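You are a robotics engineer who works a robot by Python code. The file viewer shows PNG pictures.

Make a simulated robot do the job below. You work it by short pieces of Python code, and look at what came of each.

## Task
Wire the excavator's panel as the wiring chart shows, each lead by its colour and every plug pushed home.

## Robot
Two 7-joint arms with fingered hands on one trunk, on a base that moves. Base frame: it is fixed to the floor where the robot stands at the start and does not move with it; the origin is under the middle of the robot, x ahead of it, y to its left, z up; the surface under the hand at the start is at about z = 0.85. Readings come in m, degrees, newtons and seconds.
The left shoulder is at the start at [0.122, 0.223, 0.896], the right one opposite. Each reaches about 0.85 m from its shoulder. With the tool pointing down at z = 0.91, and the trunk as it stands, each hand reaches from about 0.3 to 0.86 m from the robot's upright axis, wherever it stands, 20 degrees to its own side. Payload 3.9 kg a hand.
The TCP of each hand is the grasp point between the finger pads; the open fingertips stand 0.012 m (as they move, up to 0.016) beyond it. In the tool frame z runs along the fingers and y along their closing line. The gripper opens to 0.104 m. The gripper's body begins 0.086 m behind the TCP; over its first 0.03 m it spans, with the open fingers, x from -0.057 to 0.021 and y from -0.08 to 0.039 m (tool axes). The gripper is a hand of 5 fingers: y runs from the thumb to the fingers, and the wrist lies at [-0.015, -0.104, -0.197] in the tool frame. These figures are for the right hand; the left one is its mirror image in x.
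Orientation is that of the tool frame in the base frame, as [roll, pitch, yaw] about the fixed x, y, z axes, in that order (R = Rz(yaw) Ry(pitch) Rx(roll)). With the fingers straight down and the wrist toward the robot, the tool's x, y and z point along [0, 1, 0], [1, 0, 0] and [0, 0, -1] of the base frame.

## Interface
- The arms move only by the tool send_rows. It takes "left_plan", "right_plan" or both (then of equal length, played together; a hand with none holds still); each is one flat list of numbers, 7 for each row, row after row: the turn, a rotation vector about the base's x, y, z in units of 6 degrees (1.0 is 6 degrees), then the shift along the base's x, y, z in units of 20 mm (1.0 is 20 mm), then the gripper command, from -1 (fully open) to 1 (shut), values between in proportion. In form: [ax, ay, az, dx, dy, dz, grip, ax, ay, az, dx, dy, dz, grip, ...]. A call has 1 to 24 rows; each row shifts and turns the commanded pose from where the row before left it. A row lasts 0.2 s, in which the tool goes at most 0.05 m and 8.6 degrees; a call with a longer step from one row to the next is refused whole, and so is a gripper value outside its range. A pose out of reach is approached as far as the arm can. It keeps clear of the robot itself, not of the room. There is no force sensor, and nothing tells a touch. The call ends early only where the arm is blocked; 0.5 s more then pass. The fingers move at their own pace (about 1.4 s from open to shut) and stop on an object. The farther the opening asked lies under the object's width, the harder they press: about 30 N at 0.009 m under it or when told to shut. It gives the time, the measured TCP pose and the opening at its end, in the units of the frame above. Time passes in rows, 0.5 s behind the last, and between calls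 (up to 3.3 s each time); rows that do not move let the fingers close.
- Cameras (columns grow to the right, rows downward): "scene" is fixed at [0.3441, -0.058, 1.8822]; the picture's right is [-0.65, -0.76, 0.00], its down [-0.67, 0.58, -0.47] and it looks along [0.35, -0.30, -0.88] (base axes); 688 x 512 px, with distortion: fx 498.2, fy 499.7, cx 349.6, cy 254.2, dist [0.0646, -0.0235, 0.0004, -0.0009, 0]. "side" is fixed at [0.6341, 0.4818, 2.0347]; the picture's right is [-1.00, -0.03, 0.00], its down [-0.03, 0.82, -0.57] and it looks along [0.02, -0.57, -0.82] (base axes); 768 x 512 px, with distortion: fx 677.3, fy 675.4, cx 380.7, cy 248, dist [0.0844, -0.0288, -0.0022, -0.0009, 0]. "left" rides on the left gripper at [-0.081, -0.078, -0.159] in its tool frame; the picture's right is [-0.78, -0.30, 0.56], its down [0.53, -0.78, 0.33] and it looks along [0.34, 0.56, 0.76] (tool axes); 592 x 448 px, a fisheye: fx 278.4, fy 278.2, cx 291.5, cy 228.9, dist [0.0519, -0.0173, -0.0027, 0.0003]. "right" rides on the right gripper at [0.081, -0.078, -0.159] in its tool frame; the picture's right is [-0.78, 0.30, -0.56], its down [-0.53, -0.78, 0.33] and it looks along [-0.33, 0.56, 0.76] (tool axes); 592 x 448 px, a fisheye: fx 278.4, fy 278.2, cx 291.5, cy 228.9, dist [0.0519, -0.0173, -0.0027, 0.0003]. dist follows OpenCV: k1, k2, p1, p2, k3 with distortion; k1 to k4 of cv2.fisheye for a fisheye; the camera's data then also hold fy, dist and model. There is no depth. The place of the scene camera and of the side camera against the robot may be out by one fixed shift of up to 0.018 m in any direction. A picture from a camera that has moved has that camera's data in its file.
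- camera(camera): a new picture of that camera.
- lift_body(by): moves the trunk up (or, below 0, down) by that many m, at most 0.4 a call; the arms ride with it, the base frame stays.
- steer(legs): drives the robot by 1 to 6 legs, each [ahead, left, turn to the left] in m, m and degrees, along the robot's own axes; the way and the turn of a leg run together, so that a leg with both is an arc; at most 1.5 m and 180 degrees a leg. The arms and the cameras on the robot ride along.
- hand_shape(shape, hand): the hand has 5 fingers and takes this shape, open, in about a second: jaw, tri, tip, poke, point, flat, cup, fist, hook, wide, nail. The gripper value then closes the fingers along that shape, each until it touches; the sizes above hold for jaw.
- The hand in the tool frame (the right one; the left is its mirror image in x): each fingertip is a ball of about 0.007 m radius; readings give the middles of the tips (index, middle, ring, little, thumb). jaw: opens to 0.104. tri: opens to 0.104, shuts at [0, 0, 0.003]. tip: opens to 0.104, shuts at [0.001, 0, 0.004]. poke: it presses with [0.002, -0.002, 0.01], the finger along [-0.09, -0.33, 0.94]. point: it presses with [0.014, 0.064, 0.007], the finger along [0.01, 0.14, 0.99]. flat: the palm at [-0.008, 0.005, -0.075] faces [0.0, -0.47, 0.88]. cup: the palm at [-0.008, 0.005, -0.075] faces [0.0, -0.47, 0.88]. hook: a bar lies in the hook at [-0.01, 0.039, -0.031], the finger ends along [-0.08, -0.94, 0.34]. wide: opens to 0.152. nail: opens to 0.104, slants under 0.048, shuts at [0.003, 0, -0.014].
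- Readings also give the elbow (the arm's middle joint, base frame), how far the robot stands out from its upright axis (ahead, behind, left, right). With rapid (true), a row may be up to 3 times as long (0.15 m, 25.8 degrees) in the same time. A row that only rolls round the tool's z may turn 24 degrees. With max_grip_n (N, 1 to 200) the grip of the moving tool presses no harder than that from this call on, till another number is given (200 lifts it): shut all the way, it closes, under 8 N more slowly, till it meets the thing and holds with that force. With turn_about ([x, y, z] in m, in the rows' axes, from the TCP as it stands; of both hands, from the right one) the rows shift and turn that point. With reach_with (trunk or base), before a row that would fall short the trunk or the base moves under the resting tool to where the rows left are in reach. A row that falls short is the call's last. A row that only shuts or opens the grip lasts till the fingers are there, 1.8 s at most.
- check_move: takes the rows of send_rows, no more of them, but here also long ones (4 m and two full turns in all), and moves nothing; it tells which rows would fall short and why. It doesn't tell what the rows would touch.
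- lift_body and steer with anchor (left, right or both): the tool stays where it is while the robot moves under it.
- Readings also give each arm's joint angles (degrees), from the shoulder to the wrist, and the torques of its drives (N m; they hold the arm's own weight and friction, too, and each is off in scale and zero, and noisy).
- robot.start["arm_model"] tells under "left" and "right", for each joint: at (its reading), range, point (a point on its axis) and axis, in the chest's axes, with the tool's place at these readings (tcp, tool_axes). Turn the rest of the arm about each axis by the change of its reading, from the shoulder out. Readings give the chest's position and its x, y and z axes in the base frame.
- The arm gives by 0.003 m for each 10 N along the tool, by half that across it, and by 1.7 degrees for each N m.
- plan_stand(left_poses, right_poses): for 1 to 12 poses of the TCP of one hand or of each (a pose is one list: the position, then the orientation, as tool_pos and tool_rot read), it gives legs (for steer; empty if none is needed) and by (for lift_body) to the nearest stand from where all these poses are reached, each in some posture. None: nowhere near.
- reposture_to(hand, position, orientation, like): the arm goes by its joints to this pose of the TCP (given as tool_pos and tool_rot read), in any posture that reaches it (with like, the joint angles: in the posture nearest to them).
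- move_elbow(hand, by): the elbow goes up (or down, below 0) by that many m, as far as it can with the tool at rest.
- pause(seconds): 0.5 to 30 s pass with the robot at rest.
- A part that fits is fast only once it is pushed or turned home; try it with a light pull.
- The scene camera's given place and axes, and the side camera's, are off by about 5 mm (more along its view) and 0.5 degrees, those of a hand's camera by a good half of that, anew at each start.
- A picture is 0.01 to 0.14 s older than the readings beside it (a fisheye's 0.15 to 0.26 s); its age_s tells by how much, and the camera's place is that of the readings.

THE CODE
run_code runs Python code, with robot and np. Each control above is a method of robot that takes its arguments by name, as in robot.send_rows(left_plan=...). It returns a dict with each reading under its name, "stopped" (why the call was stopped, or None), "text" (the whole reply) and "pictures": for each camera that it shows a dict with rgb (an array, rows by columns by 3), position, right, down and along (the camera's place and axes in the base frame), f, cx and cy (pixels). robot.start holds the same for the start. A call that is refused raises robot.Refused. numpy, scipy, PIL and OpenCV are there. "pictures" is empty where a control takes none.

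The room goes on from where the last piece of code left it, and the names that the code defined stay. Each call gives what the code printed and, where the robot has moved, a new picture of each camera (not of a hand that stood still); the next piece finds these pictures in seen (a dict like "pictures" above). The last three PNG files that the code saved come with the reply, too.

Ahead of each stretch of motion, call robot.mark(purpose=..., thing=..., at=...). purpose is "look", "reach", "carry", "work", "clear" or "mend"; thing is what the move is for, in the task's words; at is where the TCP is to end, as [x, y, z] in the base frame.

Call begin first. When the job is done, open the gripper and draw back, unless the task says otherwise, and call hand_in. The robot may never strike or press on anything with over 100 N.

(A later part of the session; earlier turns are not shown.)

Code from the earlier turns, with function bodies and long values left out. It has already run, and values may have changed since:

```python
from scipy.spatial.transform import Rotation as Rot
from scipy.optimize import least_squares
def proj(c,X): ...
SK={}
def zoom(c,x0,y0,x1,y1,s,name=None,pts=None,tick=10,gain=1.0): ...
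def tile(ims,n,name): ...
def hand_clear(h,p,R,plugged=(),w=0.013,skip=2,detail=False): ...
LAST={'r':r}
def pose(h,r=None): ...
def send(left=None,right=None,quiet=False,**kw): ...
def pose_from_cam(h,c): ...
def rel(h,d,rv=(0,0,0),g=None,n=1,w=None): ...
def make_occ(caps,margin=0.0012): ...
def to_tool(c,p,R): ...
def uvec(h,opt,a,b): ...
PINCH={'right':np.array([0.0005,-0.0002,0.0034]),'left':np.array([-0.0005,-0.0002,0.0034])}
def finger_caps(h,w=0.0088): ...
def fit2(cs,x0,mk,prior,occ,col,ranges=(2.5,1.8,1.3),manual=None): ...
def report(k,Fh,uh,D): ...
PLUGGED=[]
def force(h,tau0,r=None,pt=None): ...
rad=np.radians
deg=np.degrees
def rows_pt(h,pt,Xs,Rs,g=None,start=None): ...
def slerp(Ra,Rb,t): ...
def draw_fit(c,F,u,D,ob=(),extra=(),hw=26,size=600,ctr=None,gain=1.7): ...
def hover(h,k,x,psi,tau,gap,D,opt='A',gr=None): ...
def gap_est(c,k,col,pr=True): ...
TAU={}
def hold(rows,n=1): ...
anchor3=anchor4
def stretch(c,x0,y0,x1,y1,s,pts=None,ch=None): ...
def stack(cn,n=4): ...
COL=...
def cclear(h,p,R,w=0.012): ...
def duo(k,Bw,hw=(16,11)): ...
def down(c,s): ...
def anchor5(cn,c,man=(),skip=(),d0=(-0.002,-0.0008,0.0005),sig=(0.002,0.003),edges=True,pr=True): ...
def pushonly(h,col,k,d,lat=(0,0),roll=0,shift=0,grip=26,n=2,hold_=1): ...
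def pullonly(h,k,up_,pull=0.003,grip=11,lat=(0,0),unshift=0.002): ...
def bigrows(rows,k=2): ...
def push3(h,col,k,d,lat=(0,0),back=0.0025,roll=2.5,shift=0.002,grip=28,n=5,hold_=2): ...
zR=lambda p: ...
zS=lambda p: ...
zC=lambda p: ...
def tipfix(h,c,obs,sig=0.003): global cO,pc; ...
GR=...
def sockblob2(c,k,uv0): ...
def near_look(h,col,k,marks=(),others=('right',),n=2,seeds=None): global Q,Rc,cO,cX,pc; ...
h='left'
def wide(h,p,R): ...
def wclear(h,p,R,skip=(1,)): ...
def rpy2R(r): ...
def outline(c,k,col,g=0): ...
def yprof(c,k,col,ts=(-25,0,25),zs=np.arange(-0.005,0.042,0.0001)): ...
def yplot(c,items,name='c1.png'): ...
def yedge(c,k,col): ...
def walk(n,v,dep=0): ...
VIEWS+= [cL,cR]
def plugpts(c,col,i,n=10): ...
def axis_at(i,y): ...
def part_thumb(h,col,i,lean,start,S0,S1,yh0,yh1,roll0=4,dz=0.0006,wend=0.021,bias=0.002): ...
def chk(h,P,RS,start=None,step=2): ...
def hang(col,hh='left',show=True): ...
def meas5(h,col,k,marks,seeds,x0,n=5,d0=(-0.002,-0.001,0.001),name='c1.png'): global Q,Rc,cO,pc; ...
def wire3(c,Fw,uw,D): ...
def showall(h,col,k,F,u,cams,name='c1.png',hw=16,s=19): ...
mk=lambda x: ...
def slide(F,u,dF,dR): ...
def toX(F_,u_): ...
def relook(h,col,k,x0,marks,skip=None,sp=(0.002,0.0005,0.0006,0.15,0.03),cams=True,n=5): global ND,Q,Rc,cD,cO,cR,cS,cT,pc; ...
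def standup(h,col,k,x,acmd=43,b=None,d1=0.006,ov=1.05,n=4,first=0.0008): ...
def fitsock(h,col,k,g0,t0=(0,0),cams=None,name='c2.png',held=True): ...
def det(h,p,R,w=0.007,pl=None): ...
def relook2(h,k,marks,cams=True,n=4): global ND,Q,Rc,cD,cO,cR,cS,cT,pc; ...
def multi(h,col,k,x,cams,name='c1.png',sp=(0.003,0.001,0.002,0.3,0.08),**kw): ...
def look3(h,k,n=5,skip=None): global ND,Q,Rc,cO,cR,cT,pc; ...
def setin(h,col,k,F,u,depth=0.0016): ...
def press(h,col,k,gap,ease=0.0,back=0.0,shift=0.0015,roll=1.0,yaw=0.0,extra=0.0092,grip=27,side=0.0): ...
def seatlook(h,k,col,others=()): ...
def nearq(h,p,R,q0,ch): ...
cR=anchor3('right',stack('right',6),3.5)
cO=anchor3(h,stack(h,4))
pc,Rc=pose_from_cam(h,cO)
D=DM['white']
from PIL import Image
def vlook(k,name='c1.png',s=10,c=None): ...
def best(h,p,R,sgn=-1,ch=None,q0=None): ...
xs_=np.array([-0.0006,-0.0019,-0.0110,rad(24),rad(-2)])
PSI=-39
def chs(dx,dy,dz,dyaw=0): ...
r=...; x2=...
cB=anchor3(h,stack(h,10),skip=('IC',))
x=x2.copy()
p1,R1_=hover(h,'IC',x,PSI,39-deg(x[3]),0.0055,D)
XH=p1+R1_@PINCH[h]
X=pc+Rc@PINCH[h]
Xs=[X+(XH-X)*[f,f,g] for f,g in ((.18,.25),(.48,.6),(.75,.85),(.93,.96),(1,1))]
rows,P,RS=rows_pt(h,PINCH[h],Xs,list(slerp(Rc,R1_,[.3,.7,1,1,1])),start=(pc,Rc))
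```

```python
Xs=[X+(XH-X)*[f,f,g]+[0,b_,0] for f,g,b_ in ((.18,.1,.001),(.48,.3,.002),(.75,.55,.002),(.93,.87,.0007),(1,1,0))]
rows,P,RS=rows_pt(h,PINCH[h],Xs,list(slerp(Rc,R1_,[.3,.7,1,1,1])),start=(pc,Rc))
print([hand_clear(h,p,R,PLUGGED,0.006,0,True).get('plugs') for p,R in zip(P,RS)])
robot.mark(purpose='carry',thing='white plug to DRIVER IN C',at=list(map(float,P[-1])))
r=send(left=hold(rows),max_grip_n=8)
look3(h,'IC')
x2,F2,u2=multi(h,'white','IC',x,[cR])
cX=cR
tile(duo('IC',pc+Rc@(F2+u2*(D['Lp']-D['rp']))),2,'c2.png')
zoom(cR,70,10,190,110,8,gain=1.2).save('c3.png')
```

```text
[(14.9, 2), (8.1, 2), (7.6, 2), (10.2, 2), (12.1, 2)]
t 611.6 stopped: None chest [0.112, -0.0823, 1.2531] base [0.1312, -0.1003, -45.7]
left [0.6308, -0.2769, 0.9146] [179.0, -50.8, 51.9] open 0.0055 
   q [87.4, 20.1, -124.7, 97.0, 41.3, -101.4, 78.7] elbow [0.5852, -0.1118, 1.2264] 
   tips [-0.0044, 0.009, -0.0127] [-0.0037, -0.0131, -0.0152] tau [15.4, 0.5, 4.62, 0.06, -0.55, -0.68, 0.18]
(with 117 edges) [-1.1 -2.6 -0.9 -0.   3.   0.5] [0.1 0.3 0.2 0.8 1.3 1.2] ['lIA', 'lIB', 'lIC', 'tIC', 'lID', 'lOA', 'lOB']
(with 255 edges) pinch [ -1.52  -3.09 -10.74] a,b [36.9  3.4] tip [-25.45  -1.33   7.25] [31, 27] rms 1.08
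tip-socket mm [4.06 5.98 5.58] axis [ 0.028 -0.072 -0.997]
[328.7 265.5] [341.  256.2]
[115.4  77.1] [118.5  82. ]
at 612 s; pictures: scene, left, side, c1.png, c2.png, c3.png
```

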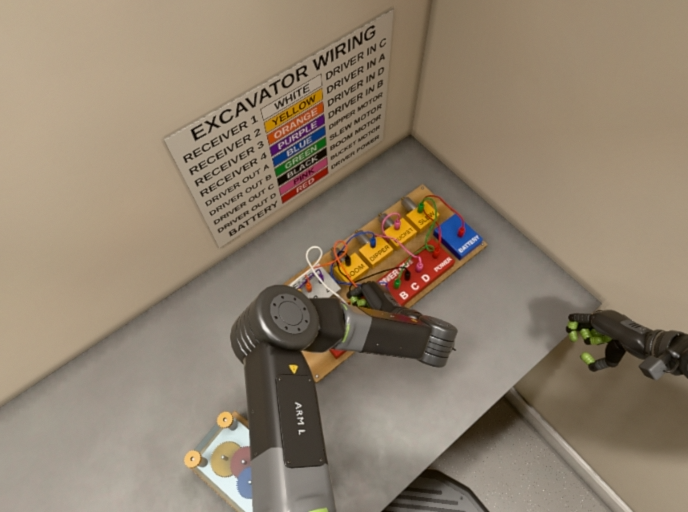

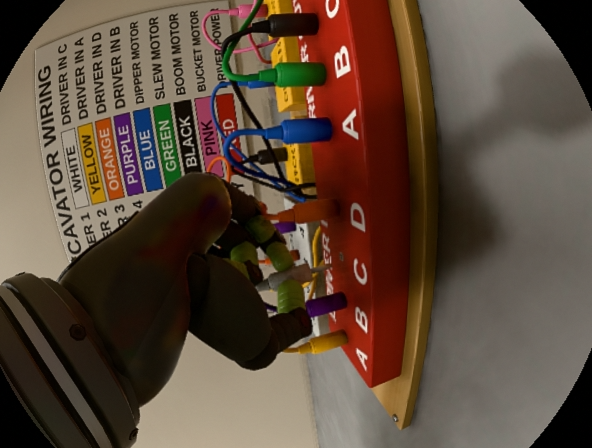

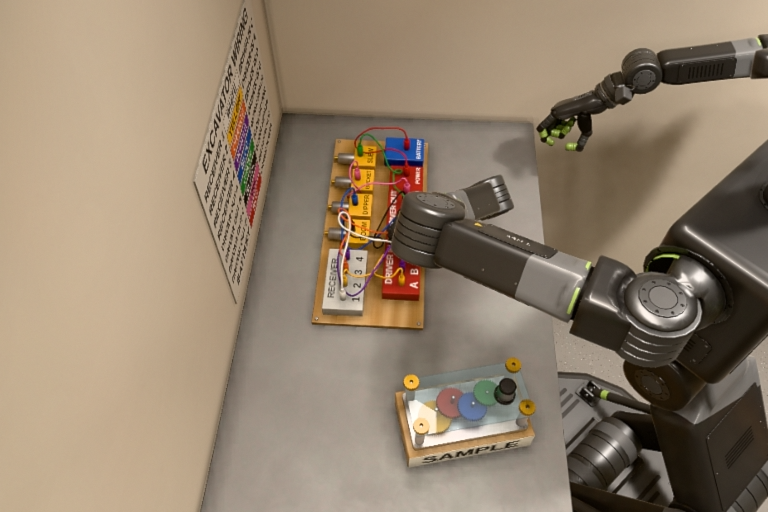

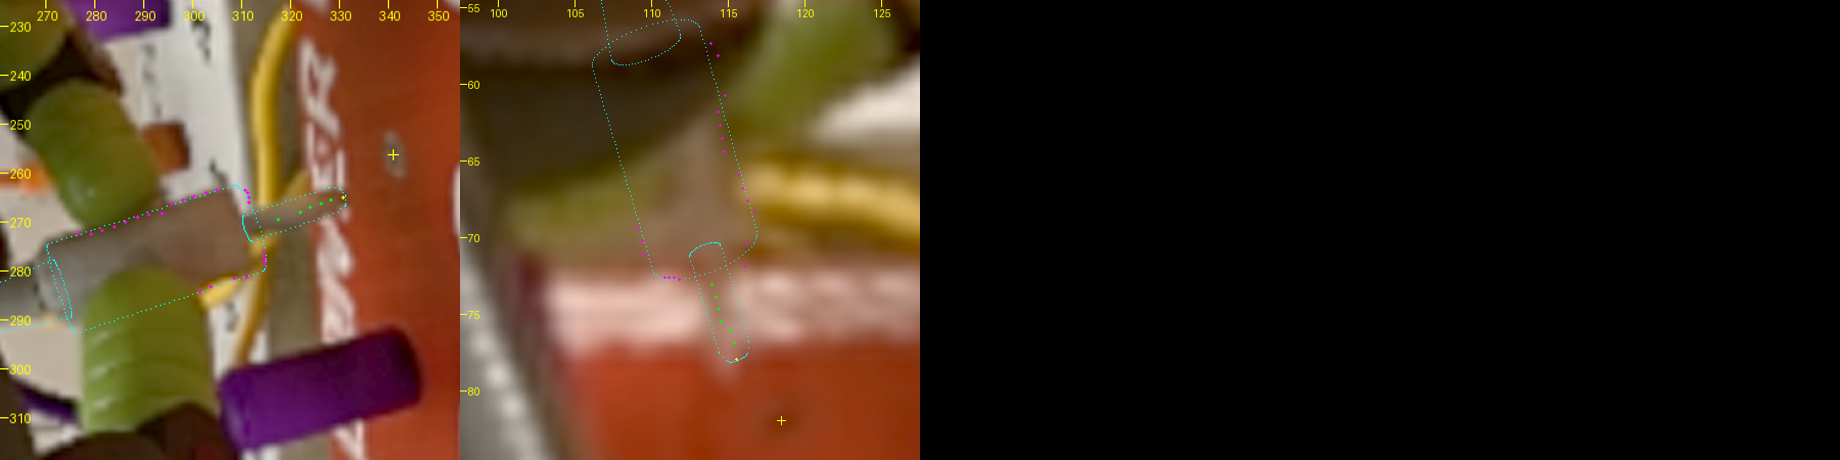

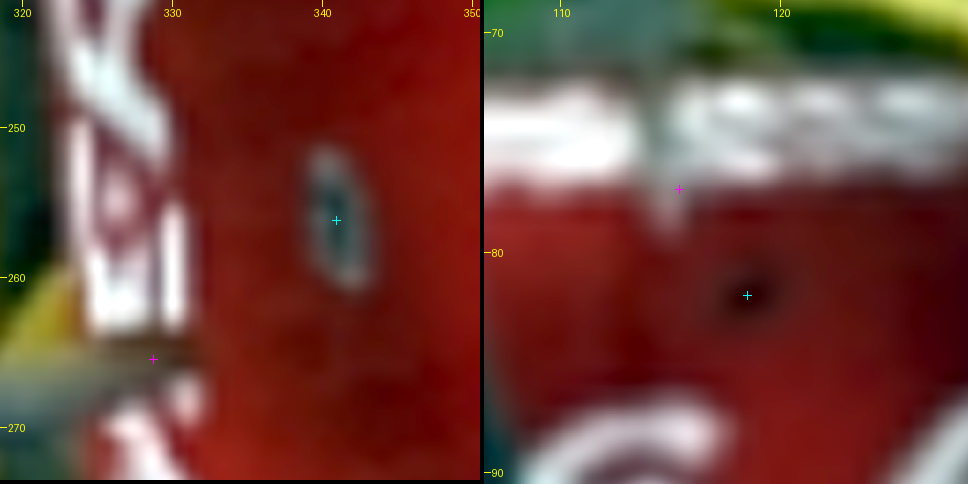

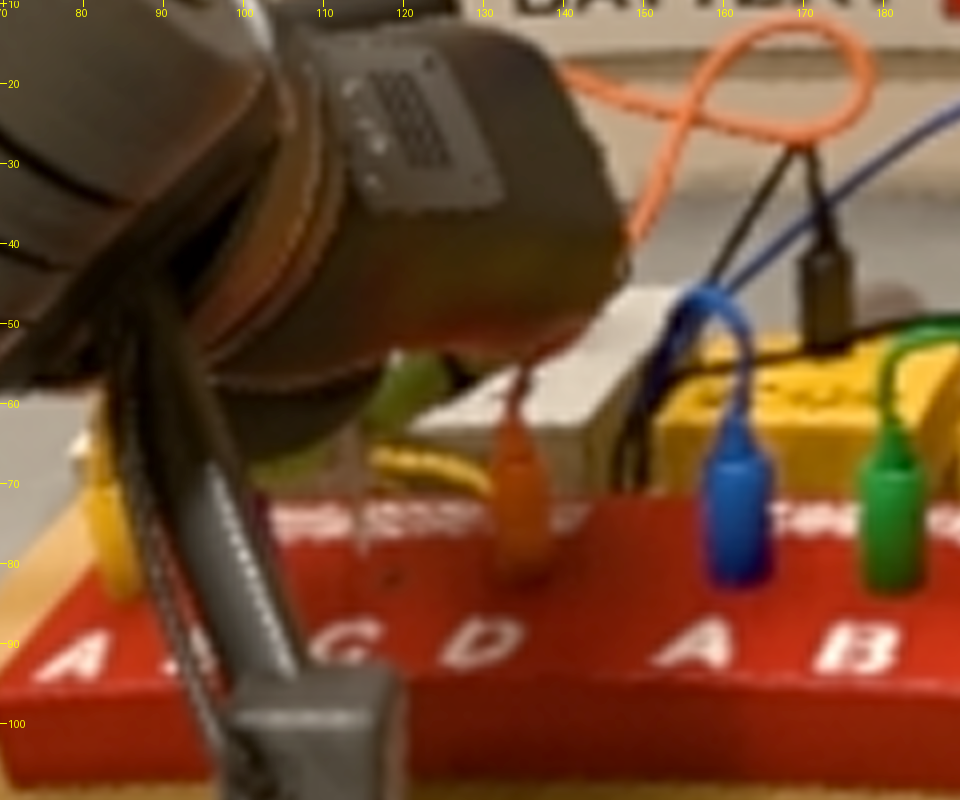

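```python
cO=anchor3(h,stack(h,12),skip=('IC',));pc,Rc=pose_from_cam(h,cO);cT=to_tool(cO,pc,Rc)
cR=anchor3('right',stack('right',12),3.5,skip=('IC',))
ims=[stretch(cO,262,248,346,298,14),stretch(cR,104,60,126,88,24)];tile(ims,1,'c2.png')
xp_=np.array([-0.0007,-0.002,-0.0108,rad(24),rad(-2)])
x2,F2,u2=multi(h,'white','IC',xp_,[cR],manual={0:(329.3,265.2),1:(114.9,78.3)},sp=(0.002,0.0007,0.0012,0.1,0.02))
```

```text
(with 115 edges) (with 256 edges) pinch [ -0.87  -2.56 -11.54] a,b [24.8 -3.4] tip [-28.05  -4.32   1.04] [35, 26] rms 1.00
tip-socket mm [-2.38  2.87  7.4 ] axis [-0.195 -0.16  -0.968]
at 612 s; pictures: c2.png, c1.png
```

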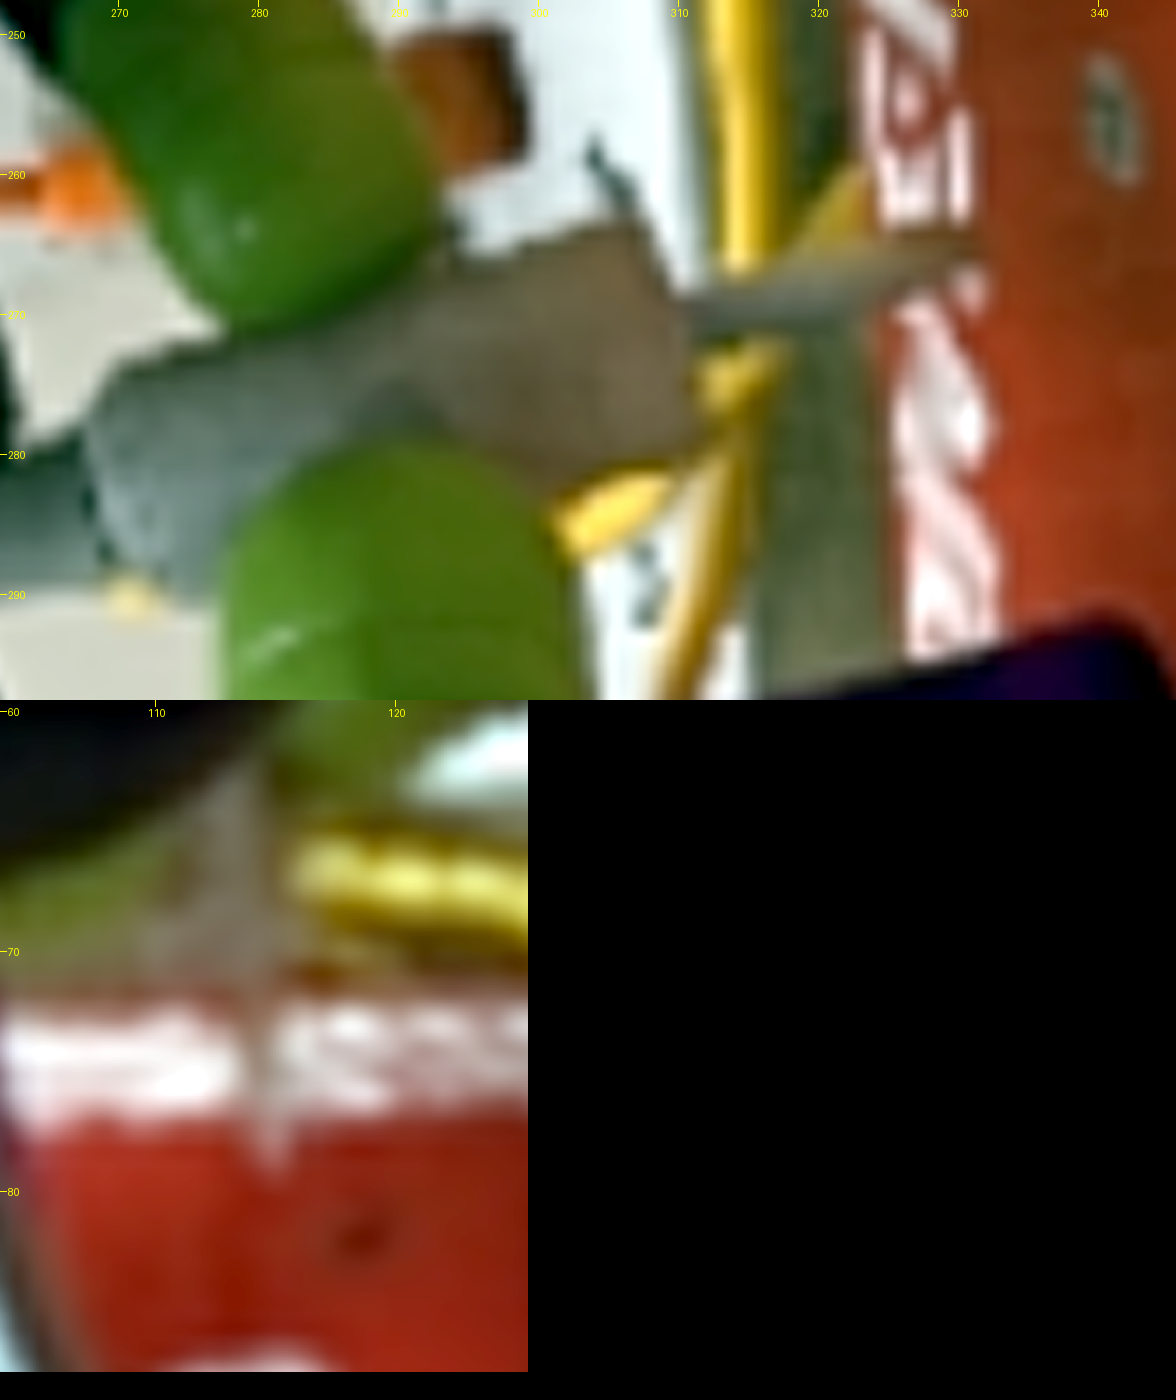

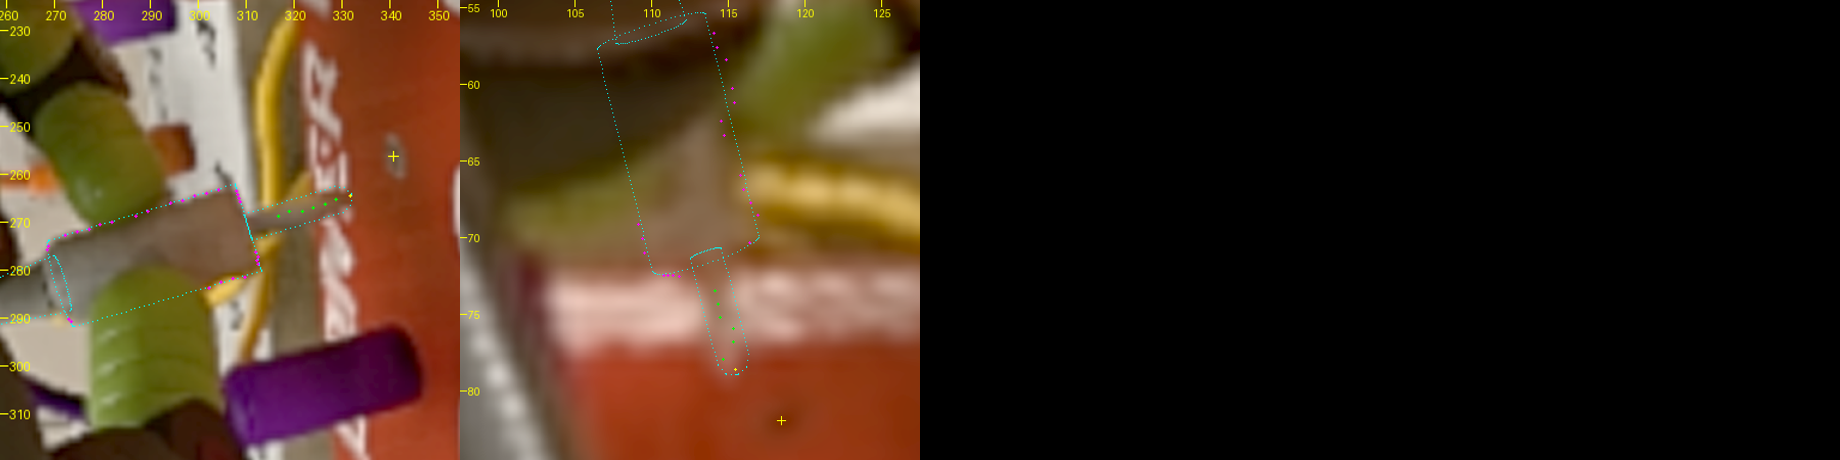

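```python
x=x2.copy()
setin(h,'white','IC',F2,u2,depth=0.0014)
look3(h,'IC',n=8)
report('IC',F2,u2,D)
cX=cR
ims=duo('IC',pc+Rc@(F2+u2*(D['Lp']-D['rp'])),hw=(14,9));tile(ims,2,'c2.png')
vlook('IC')
```

```text
[0.  0.2 3.5] 0.0054
(with 108 edges) [-1.2 -3.1  0.3 -0.3  3.8  0.5] [0.2 0.3 0.2 0.8 1.3 1.4] ['lIA', 'lIB', 'lIC', 'lID', 'lOA', 'lOB']
(with 256 edges) tip-socket mm [-0.51 -1.77 -3.05] axis [-0.194 -0.162 -0.968]
[329.3 265.2] [327.4 267.8]
[119.5  82.7] [118.6  81.9]
at 613 s; pictures: scene, left, side, c2.png, c1.png
```

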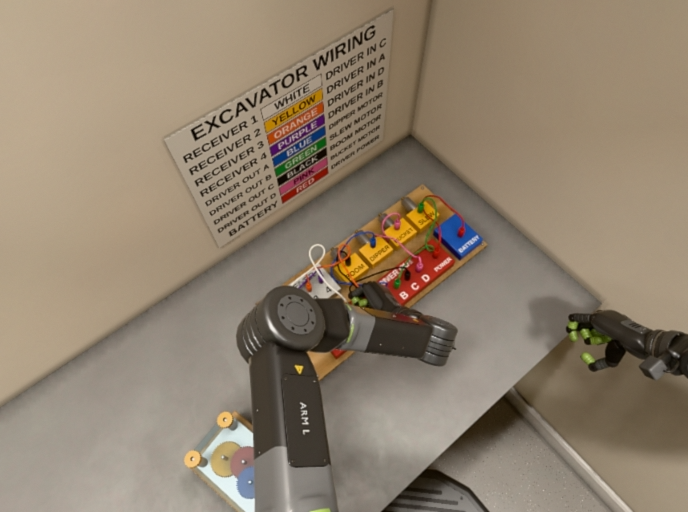

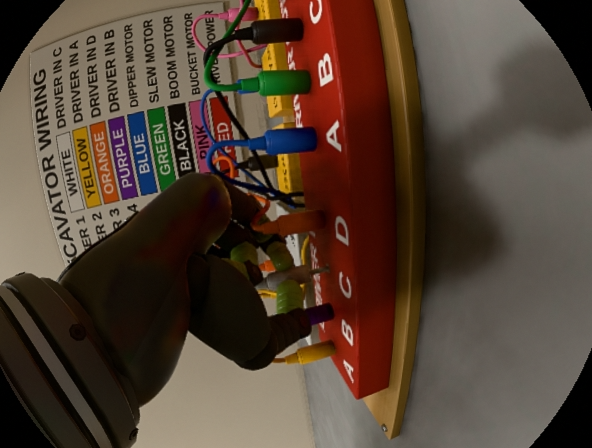

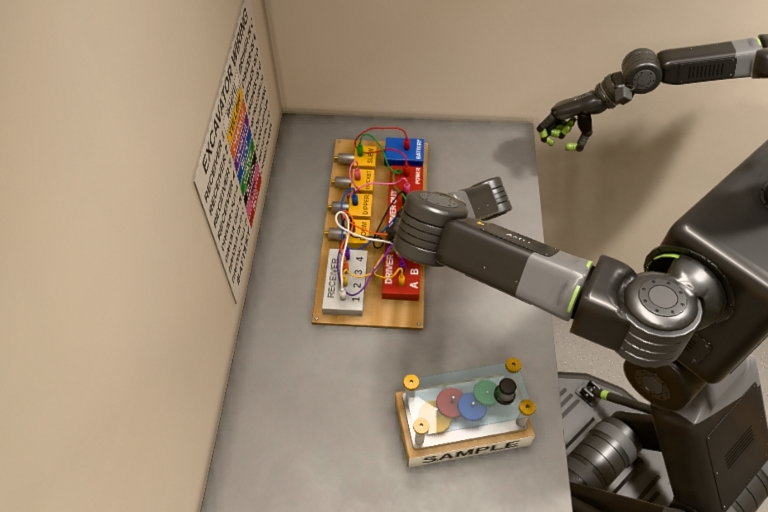

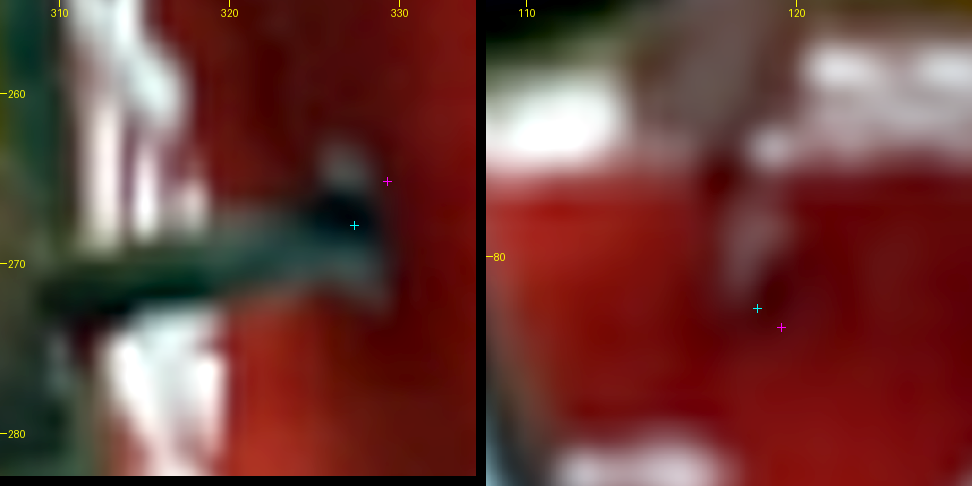

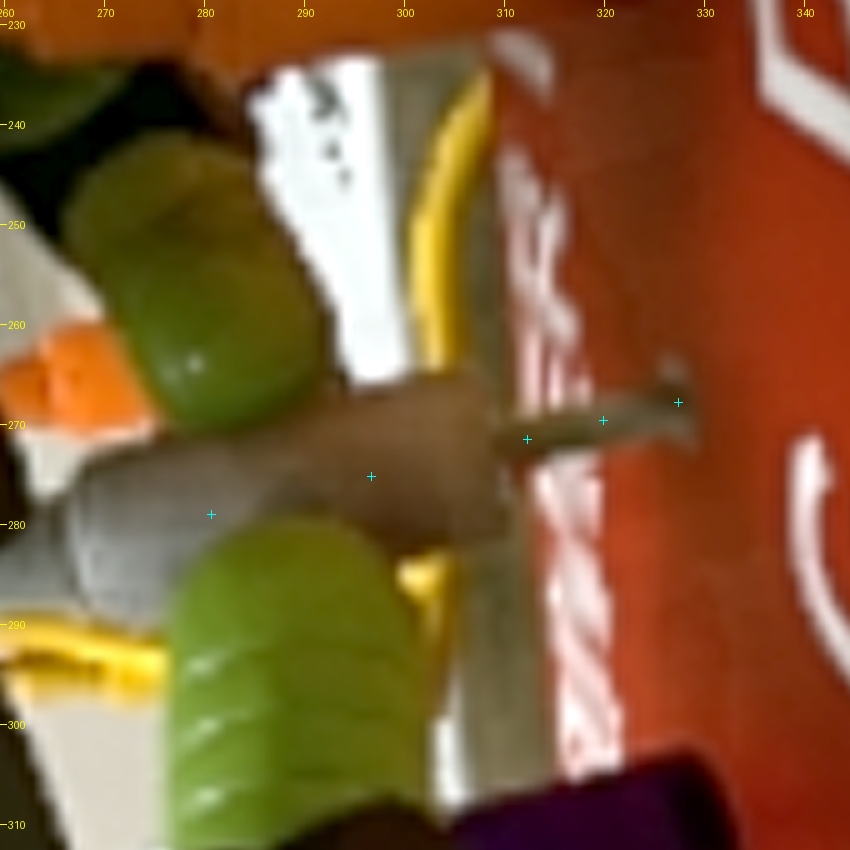

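```python
cs=[to_tool(cO,pc,Rc)];St=Rc.T@(SK['IC']-pc)
mk=lambda z:(z[:3]+uvec(h,'A',z[3],z[4])*GR,uvec(h,'A',z[3],z[4]),D)
occ=make_occ(finger_caps(h,2*D['R']),0.0006)
def pri(z):
    F,u,_=mk(z);e=St-F;e=e-u*(e@u);return np.r_[(z-x)/[0.002,0.001,0.001,0.2,0.08],e/0.0003]
z0=least_squares(pri,x,x_scale=0.001).x+[0.001,0,0,0,0]
z,OB,s=fit2(cs,z0,mk,pri,occ,'white',(2,1.5,1.2,1.0));F3,u3,_=mk(z)
print(np.round(z[:3]*1000,1),np.round(deg(z[3:]),1),'gap %.1f'%(1000*(St-F3)@u3),'axis',np.round(Rc@u3,3),'rms',np.sqrt(np.mean(s.fun**2)))
draw_fit(cs[0],F3,u3,D,OB[0],[St],hw=34,ctr=F3-u3*0.003,gain=1.8,size=700).save('c1.png')
Y=Rc[:,1]*[1,1,0];Y/=np.linalg.norm(Y);bk=np.array([Y[1],-Y[0],0])
e=pc+Rc@np.array([-0.0028,-0.0024,-0.0136])-SK['IC'];print('tips mid',np.round(e*1000,1),'back %.1f thumb %.1f'%(1000*e@bk,-1000*e@Y))
rows,P,RS=standup(h,'white','IC',z,acmd=41,b=-2.5,d1=0.0028,ov=1.0,first=0.0004)
e=P[-1]+RS[-1]@np.array([-0.0028,-0.0024,-0.0136])-SK['IC'];print('tips mid after',np.round(e*1000,1),'back %.1f thumb %.1f'%(1000*e@bk,-1000*e@Y))
```

```text
[ -1.   -2.9 -13.7] [31.  -4.5] gap 11.6 axis [-0.142 -0.068 -0.988] rms 0.8959966952085525
tips mid [ 3.7  0.8 25.8] back -2.9 thumb -2.3
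[[-0.12 -0.02 -0.   -0.05 -0.04 -0.03  1.  ]
 [-0.12 -0.02 -0.   -0.06 -0.03 -0.02  1.  ]
 [-0.12 -0.02  0.   -0.06 -0.03 -0.03  1.  ]
 [-0.06 -0.01  0.   -0.03 -0.02 -0.03  1.  ]] [{'blocks': (18.9, 0), 'plugs': (6.9, 28)}, {'blocks': (18.8, 0), 'plugs': (7.7, 28)}, {'blocks': (18.5, 0), 'plugs': (7.2, 2)}, {'blocks': (18.0, 1), 'plugs': (6.5, 2)}]
tips mid after [-0.2 -1.2 24.1] back 1.1 thumb -0.6
at 613 s; pictures: c1.png
```

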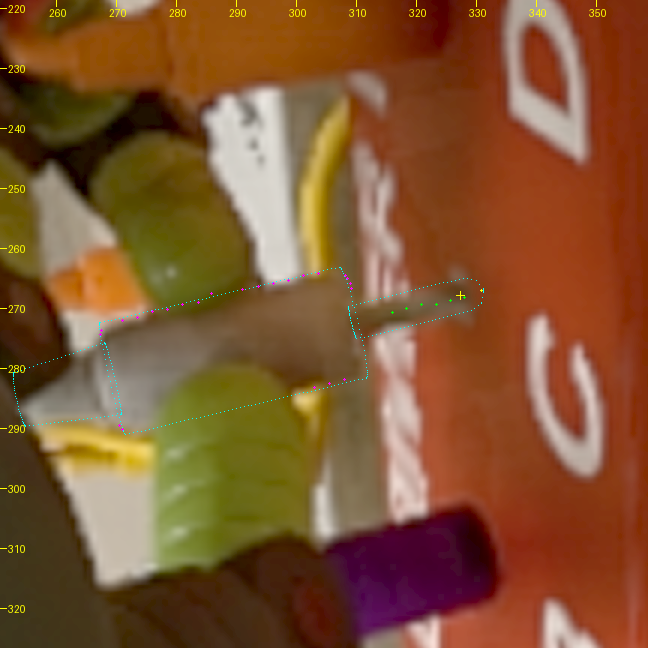

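```python
z2=np.r_[-0.0010,-0.0026,-0.0120,rad(28),rad(-4.5)]
rows,P,RS=standup(h,'white','IC',z2,acmd=41,b=-2.5,d1=0.0028,ov=1.0,first=0.0004)
e=P[-1]+RS[-1]@np.array([-0.0028,-0.0024,-0.0136])-SK['IC'];print('tips mid after',np.round(e*1000,1),'back %.1f thumb %.1f'%(1000*e@bk,-1000*e@Y))
robot.mark(purpose='work',thing='white plug: stand upright in DRIVER IN C',at=list(map(float,P[-1])))
r=send(left=hold(rows),quiet=True);print(force(h,TAU[h])[0],r['left_opening'],r['left_fingertips'][0],r['left_fingertips'][4])
look3(h,'IC',n=8);vlook('IC')
for nm,(p_,R_) in (('cam',(pc,Rc)),('read',pose(h))):
    Y=R_[:,1]*[1,1,0];Y/=np.linalg.norm(Y);bk=np.array([Y[1],-Y[0],0]);e=p_+R_@np.array([-0.0028,-0.0024,-0.0136])-SK['IC'];print(nm,np.round(e*1000,1),'back %.1f thumb %.1f'%(1000*e@bk,-1000*e@Y))
stretch(cR,100,55,145,90,20,pts=list(proj(cR,[SK['IC']+[0,0,z_] for z_ in(0,.005,.01,.02,.03)]))).save('c2.png')
```

```text
[[-0.12 -0.02 -0.   -0.07 -0.03 -0.01  1.  ]
 [-0.12 -0.02 -0.   -0.07 -0.05 -0.    1.  ]
 [-0.12 -0.02  0.   -0.07 -0.05 -0.01  1.  ]
 [-0.06 -0.01  0.   -0.03 -0.02 -0.02  1.  ]] [{'blocks': (19.2, 0), 'plugs': (7.4, 28)}, {'blocks': (19.3, 0), 'plugs': (7.8, 2)}, {'blocks': (19.3, 0), 'plugs': (6.3, 2)}, {'blocks': (19.0, 1), 'plugs': (5.6, 2)}]
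tips mid after [-1.3 -2.  25.2] back 2.4 thumb -0.2
[1.6 0.4 2.2] 0.0054 [-0.0044, 0.009, -0.0127] [-0.0015, -0.0129, -0.0154]
(with 112 edges) [-1.6 -1.4  0.3  1.4  1.2 -1.1] [0.1 0.3 0.2 0.7 1.3 1.2] ['lIA', 'lIB', 'lIC', 'lID', 'lOA', 'lOB', 'l1BOOM']
(with 254 edges) cam [-0.  -1.5 25.2] back 1.2 thumb -0.9
read [ 2.2  1.4 24.5] back -2.4 thumb -0.9
at 614 s; pictures: scene, left, side, c1.png, c2.png
```

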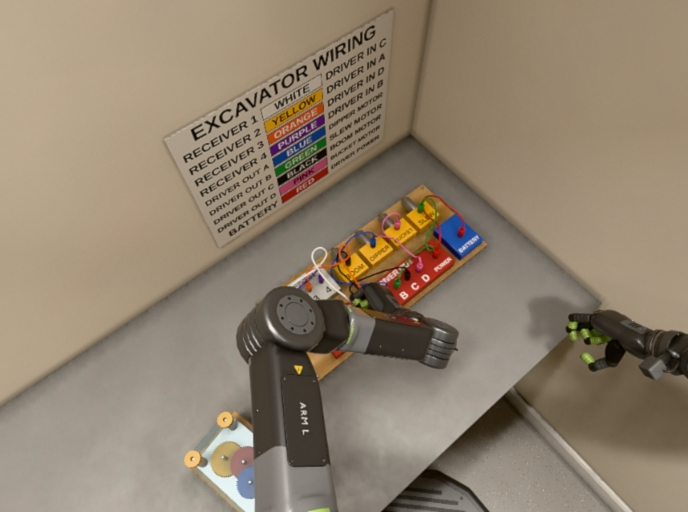

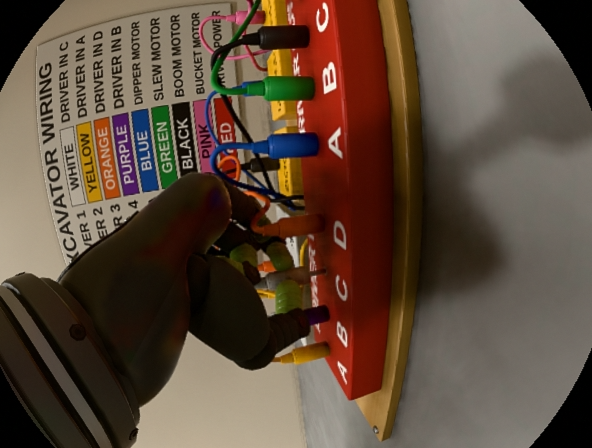

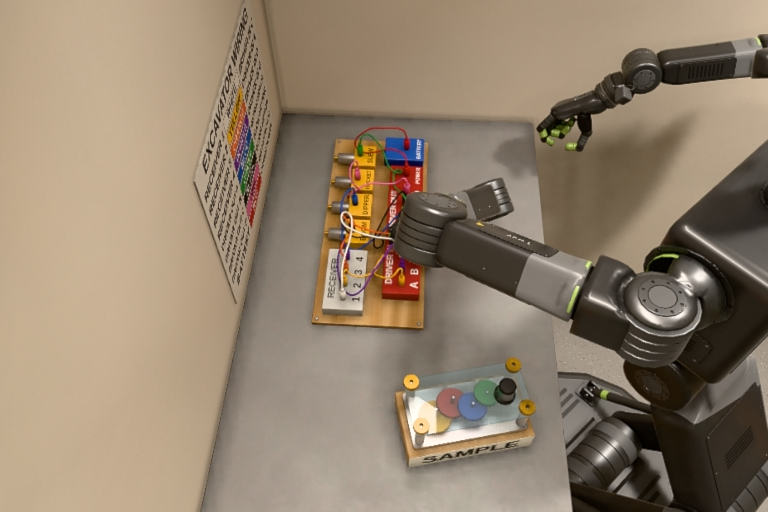

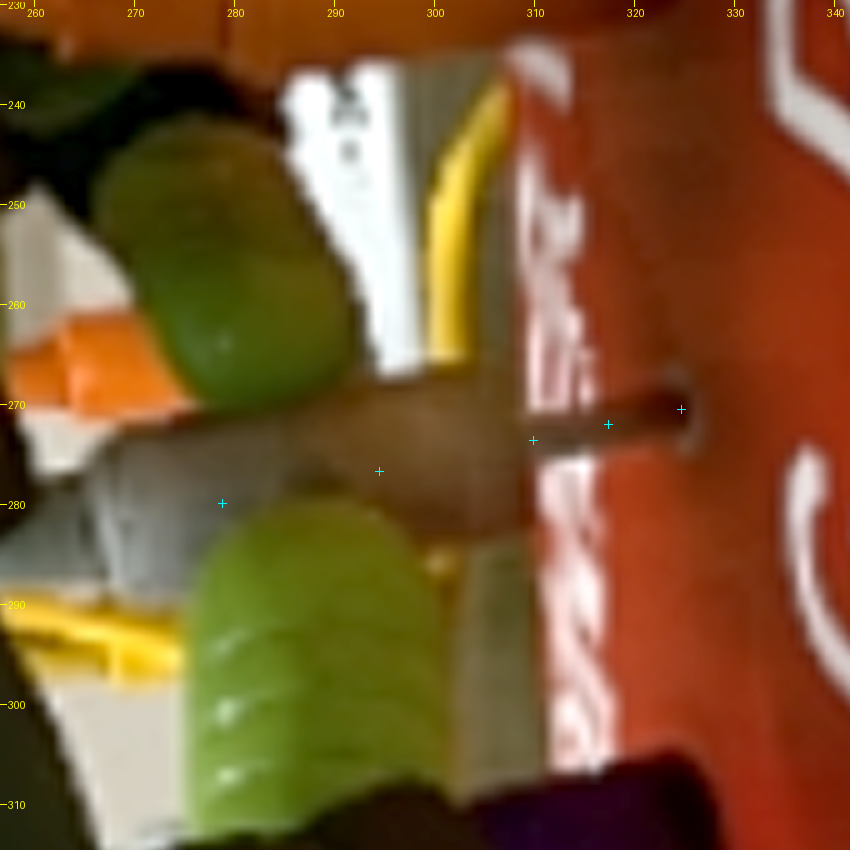

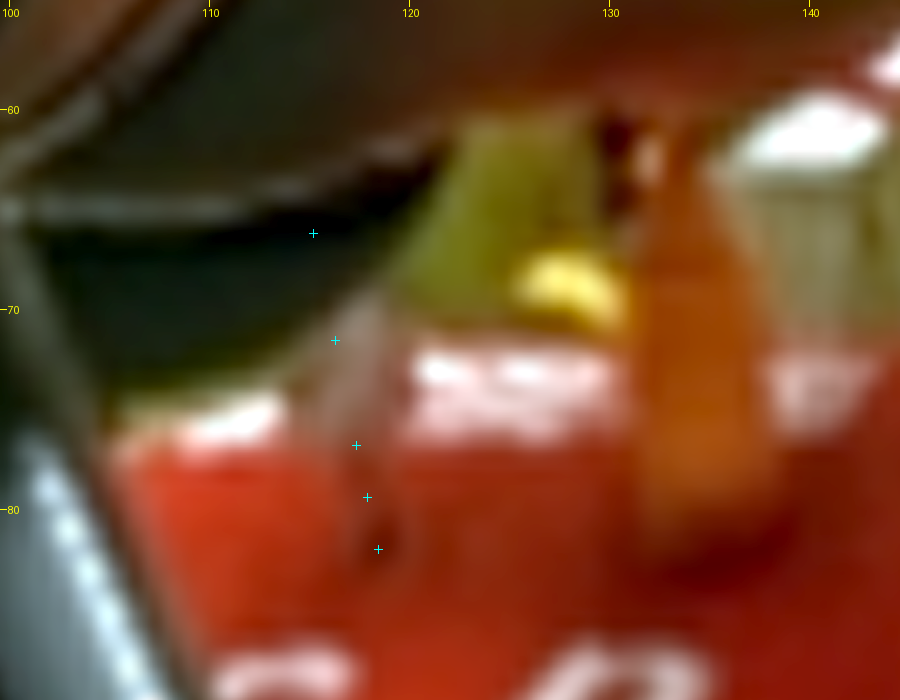

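```python
press(h,'white','IC',0.0108,ease=0.002,back=0.0007,shift=0.0015,roll=1)
look3(h,'IC',n=8);vlook('IC')
for nm,(p_,R_) in (('cam',(pc,Rc)),('read',pose(h))):
    Y=R_[:,1]*[1,1,0];Y/=np.linalg.norm(Y);bk=np.array([Y[1],-Y[0],0]);e=p_+R_@np.array([-0.0028,-0.0024,-0.0136])-SK['IC'];print(nm,np.round(e*1000,1),'back %.1f thumb %.1f'%(1000*e@bk,-1000*e@Y))
gap_est(cO,'IC','white')
stretch(cR,100,55,145,90,20,pts=list(proj(cR,[SK['IC']+[0,0,z_] for z_ in(0,.005,.01,.02,.03)]))).save('c2.png')
```

```text
force [ 0.6  2.4 19. ] opening 0.005 tips [-0.0031, 0.0098, -0.0123] [0.0011, -0.0119, -0.0142] None moved [ -4.4  -2.9 -11.7]
(with 98 edges) [-2.2 -1.6  1.3 -0.   2.4 -1.7] [0.2 0.3 0.2 0.7 1.5 1.6] ['lIA', 'lIB', 'lIC', 'lID', 'lOA', 'lOB']
(with 238 edges) cam [-4.  -3.5 12.6] back 5.2 thumb 0.9
read [-2.2 -1.5 12.8] back 2.5 thumb 0.7
edges at [(np.float64(-3.8), 40), (np.float64(-5.0), 35), (np.float64(8.1), 21)]
at 616 s; pictures: scene, left, side, c1.png, c2.png
```

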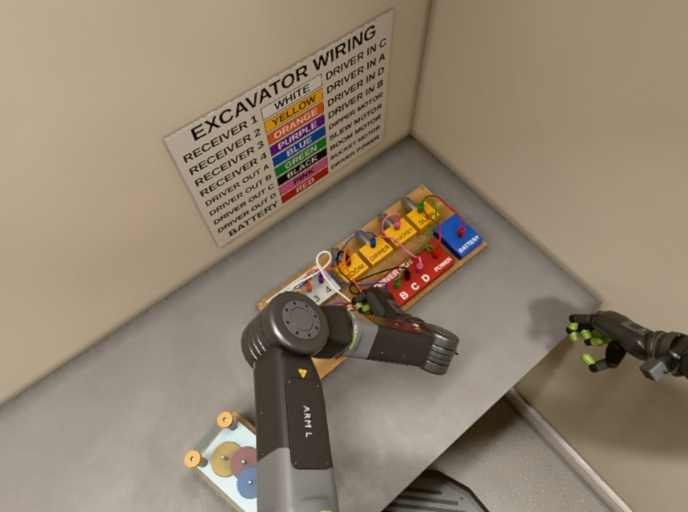

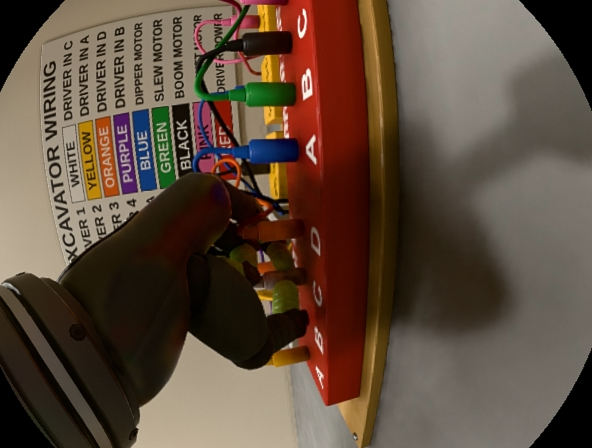

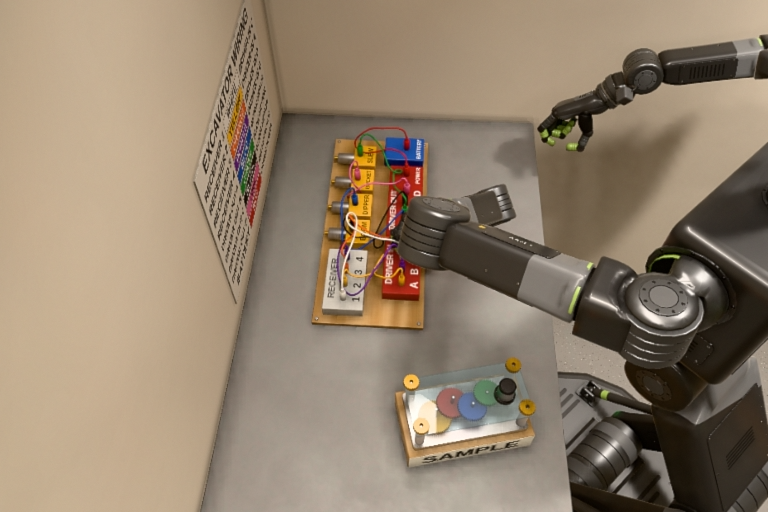

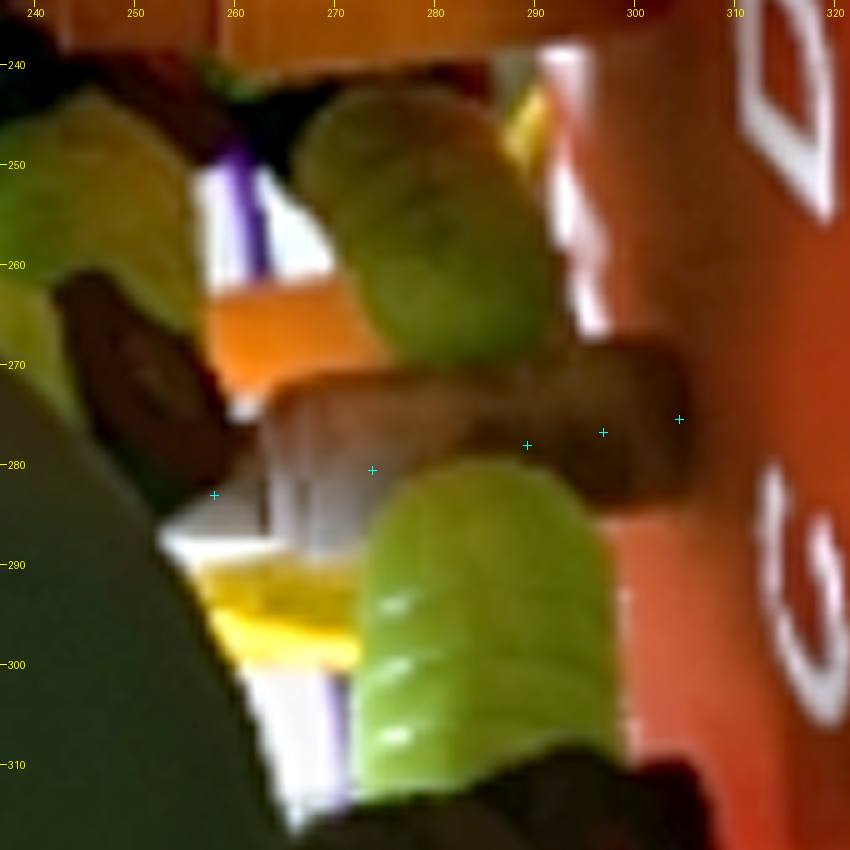

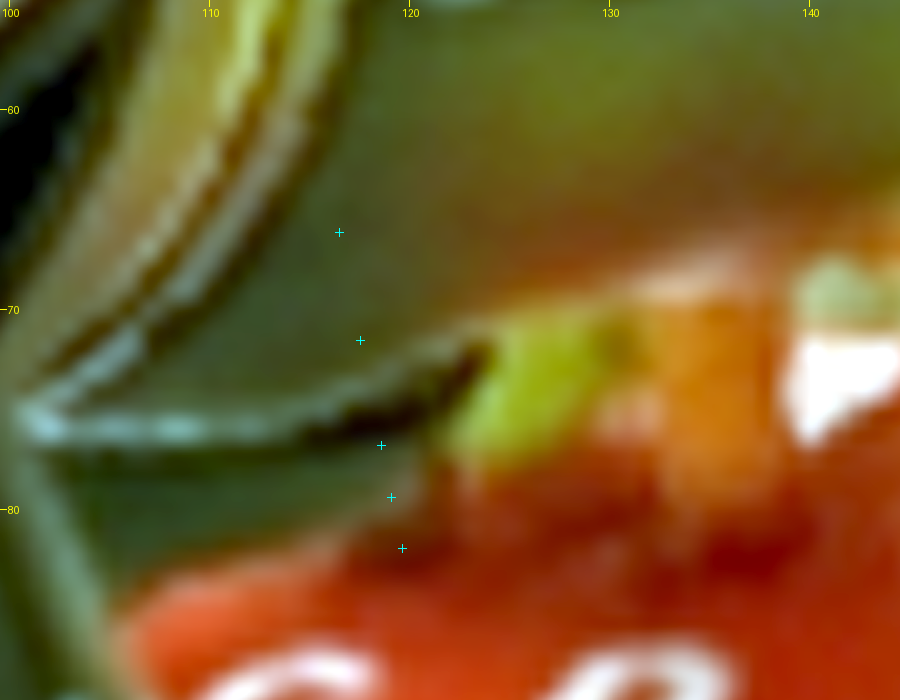

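```python
PLUGGED.append('IC')
pullonly(h,'IC',0.0092,lat=(-bk*0.002)[:2])
look3(h,'IC',n=8);vlook('IC')
print(LAST['r']['left_opening'],LAST['r']['left_fingertips'][0],LAST['r']['left_fingertips'][4])
for nm,(p_,R_) in (('cam',(pc,Rc)),('read',pose(h))):
    e=p_+R_@np.array([-0.0028,-0.0024,-0.0136])-SK['IC'];print(nm,np.round(e*1000,1),'back %.1f thumb %.1f'%(1000*e@bk,-1000*e@Y))
zoom(cO,200,120,345,330,5,gain=1.7).rotate(-90,expand=True).save('c2.png')
```

```text
pull [-0.4  1.1  1.3] [3.5 0.9 3. ]
(with 97 edges) [-1.8 -0.8  1.7 -4.4  2.1 -0.1] [0.2 0.3 0.2 0.7 1.4 1.5] ['lIA', 'lIB', 'lIC', 'lID', 'lOA', 'lOB']
(with 243 edges) 0.0039 [-0.0088, 0.0079, -0.0131] [-0.0028, -0.0131, -0.015]
cam [-2.3 -3.1 15.7] back 3.9 thumb -0.2
read [ 1.4 -0.7 15.8] back -0.3 thumb -1.5
at 617 s; pictures: scene, side, c1.png, c2.png
```

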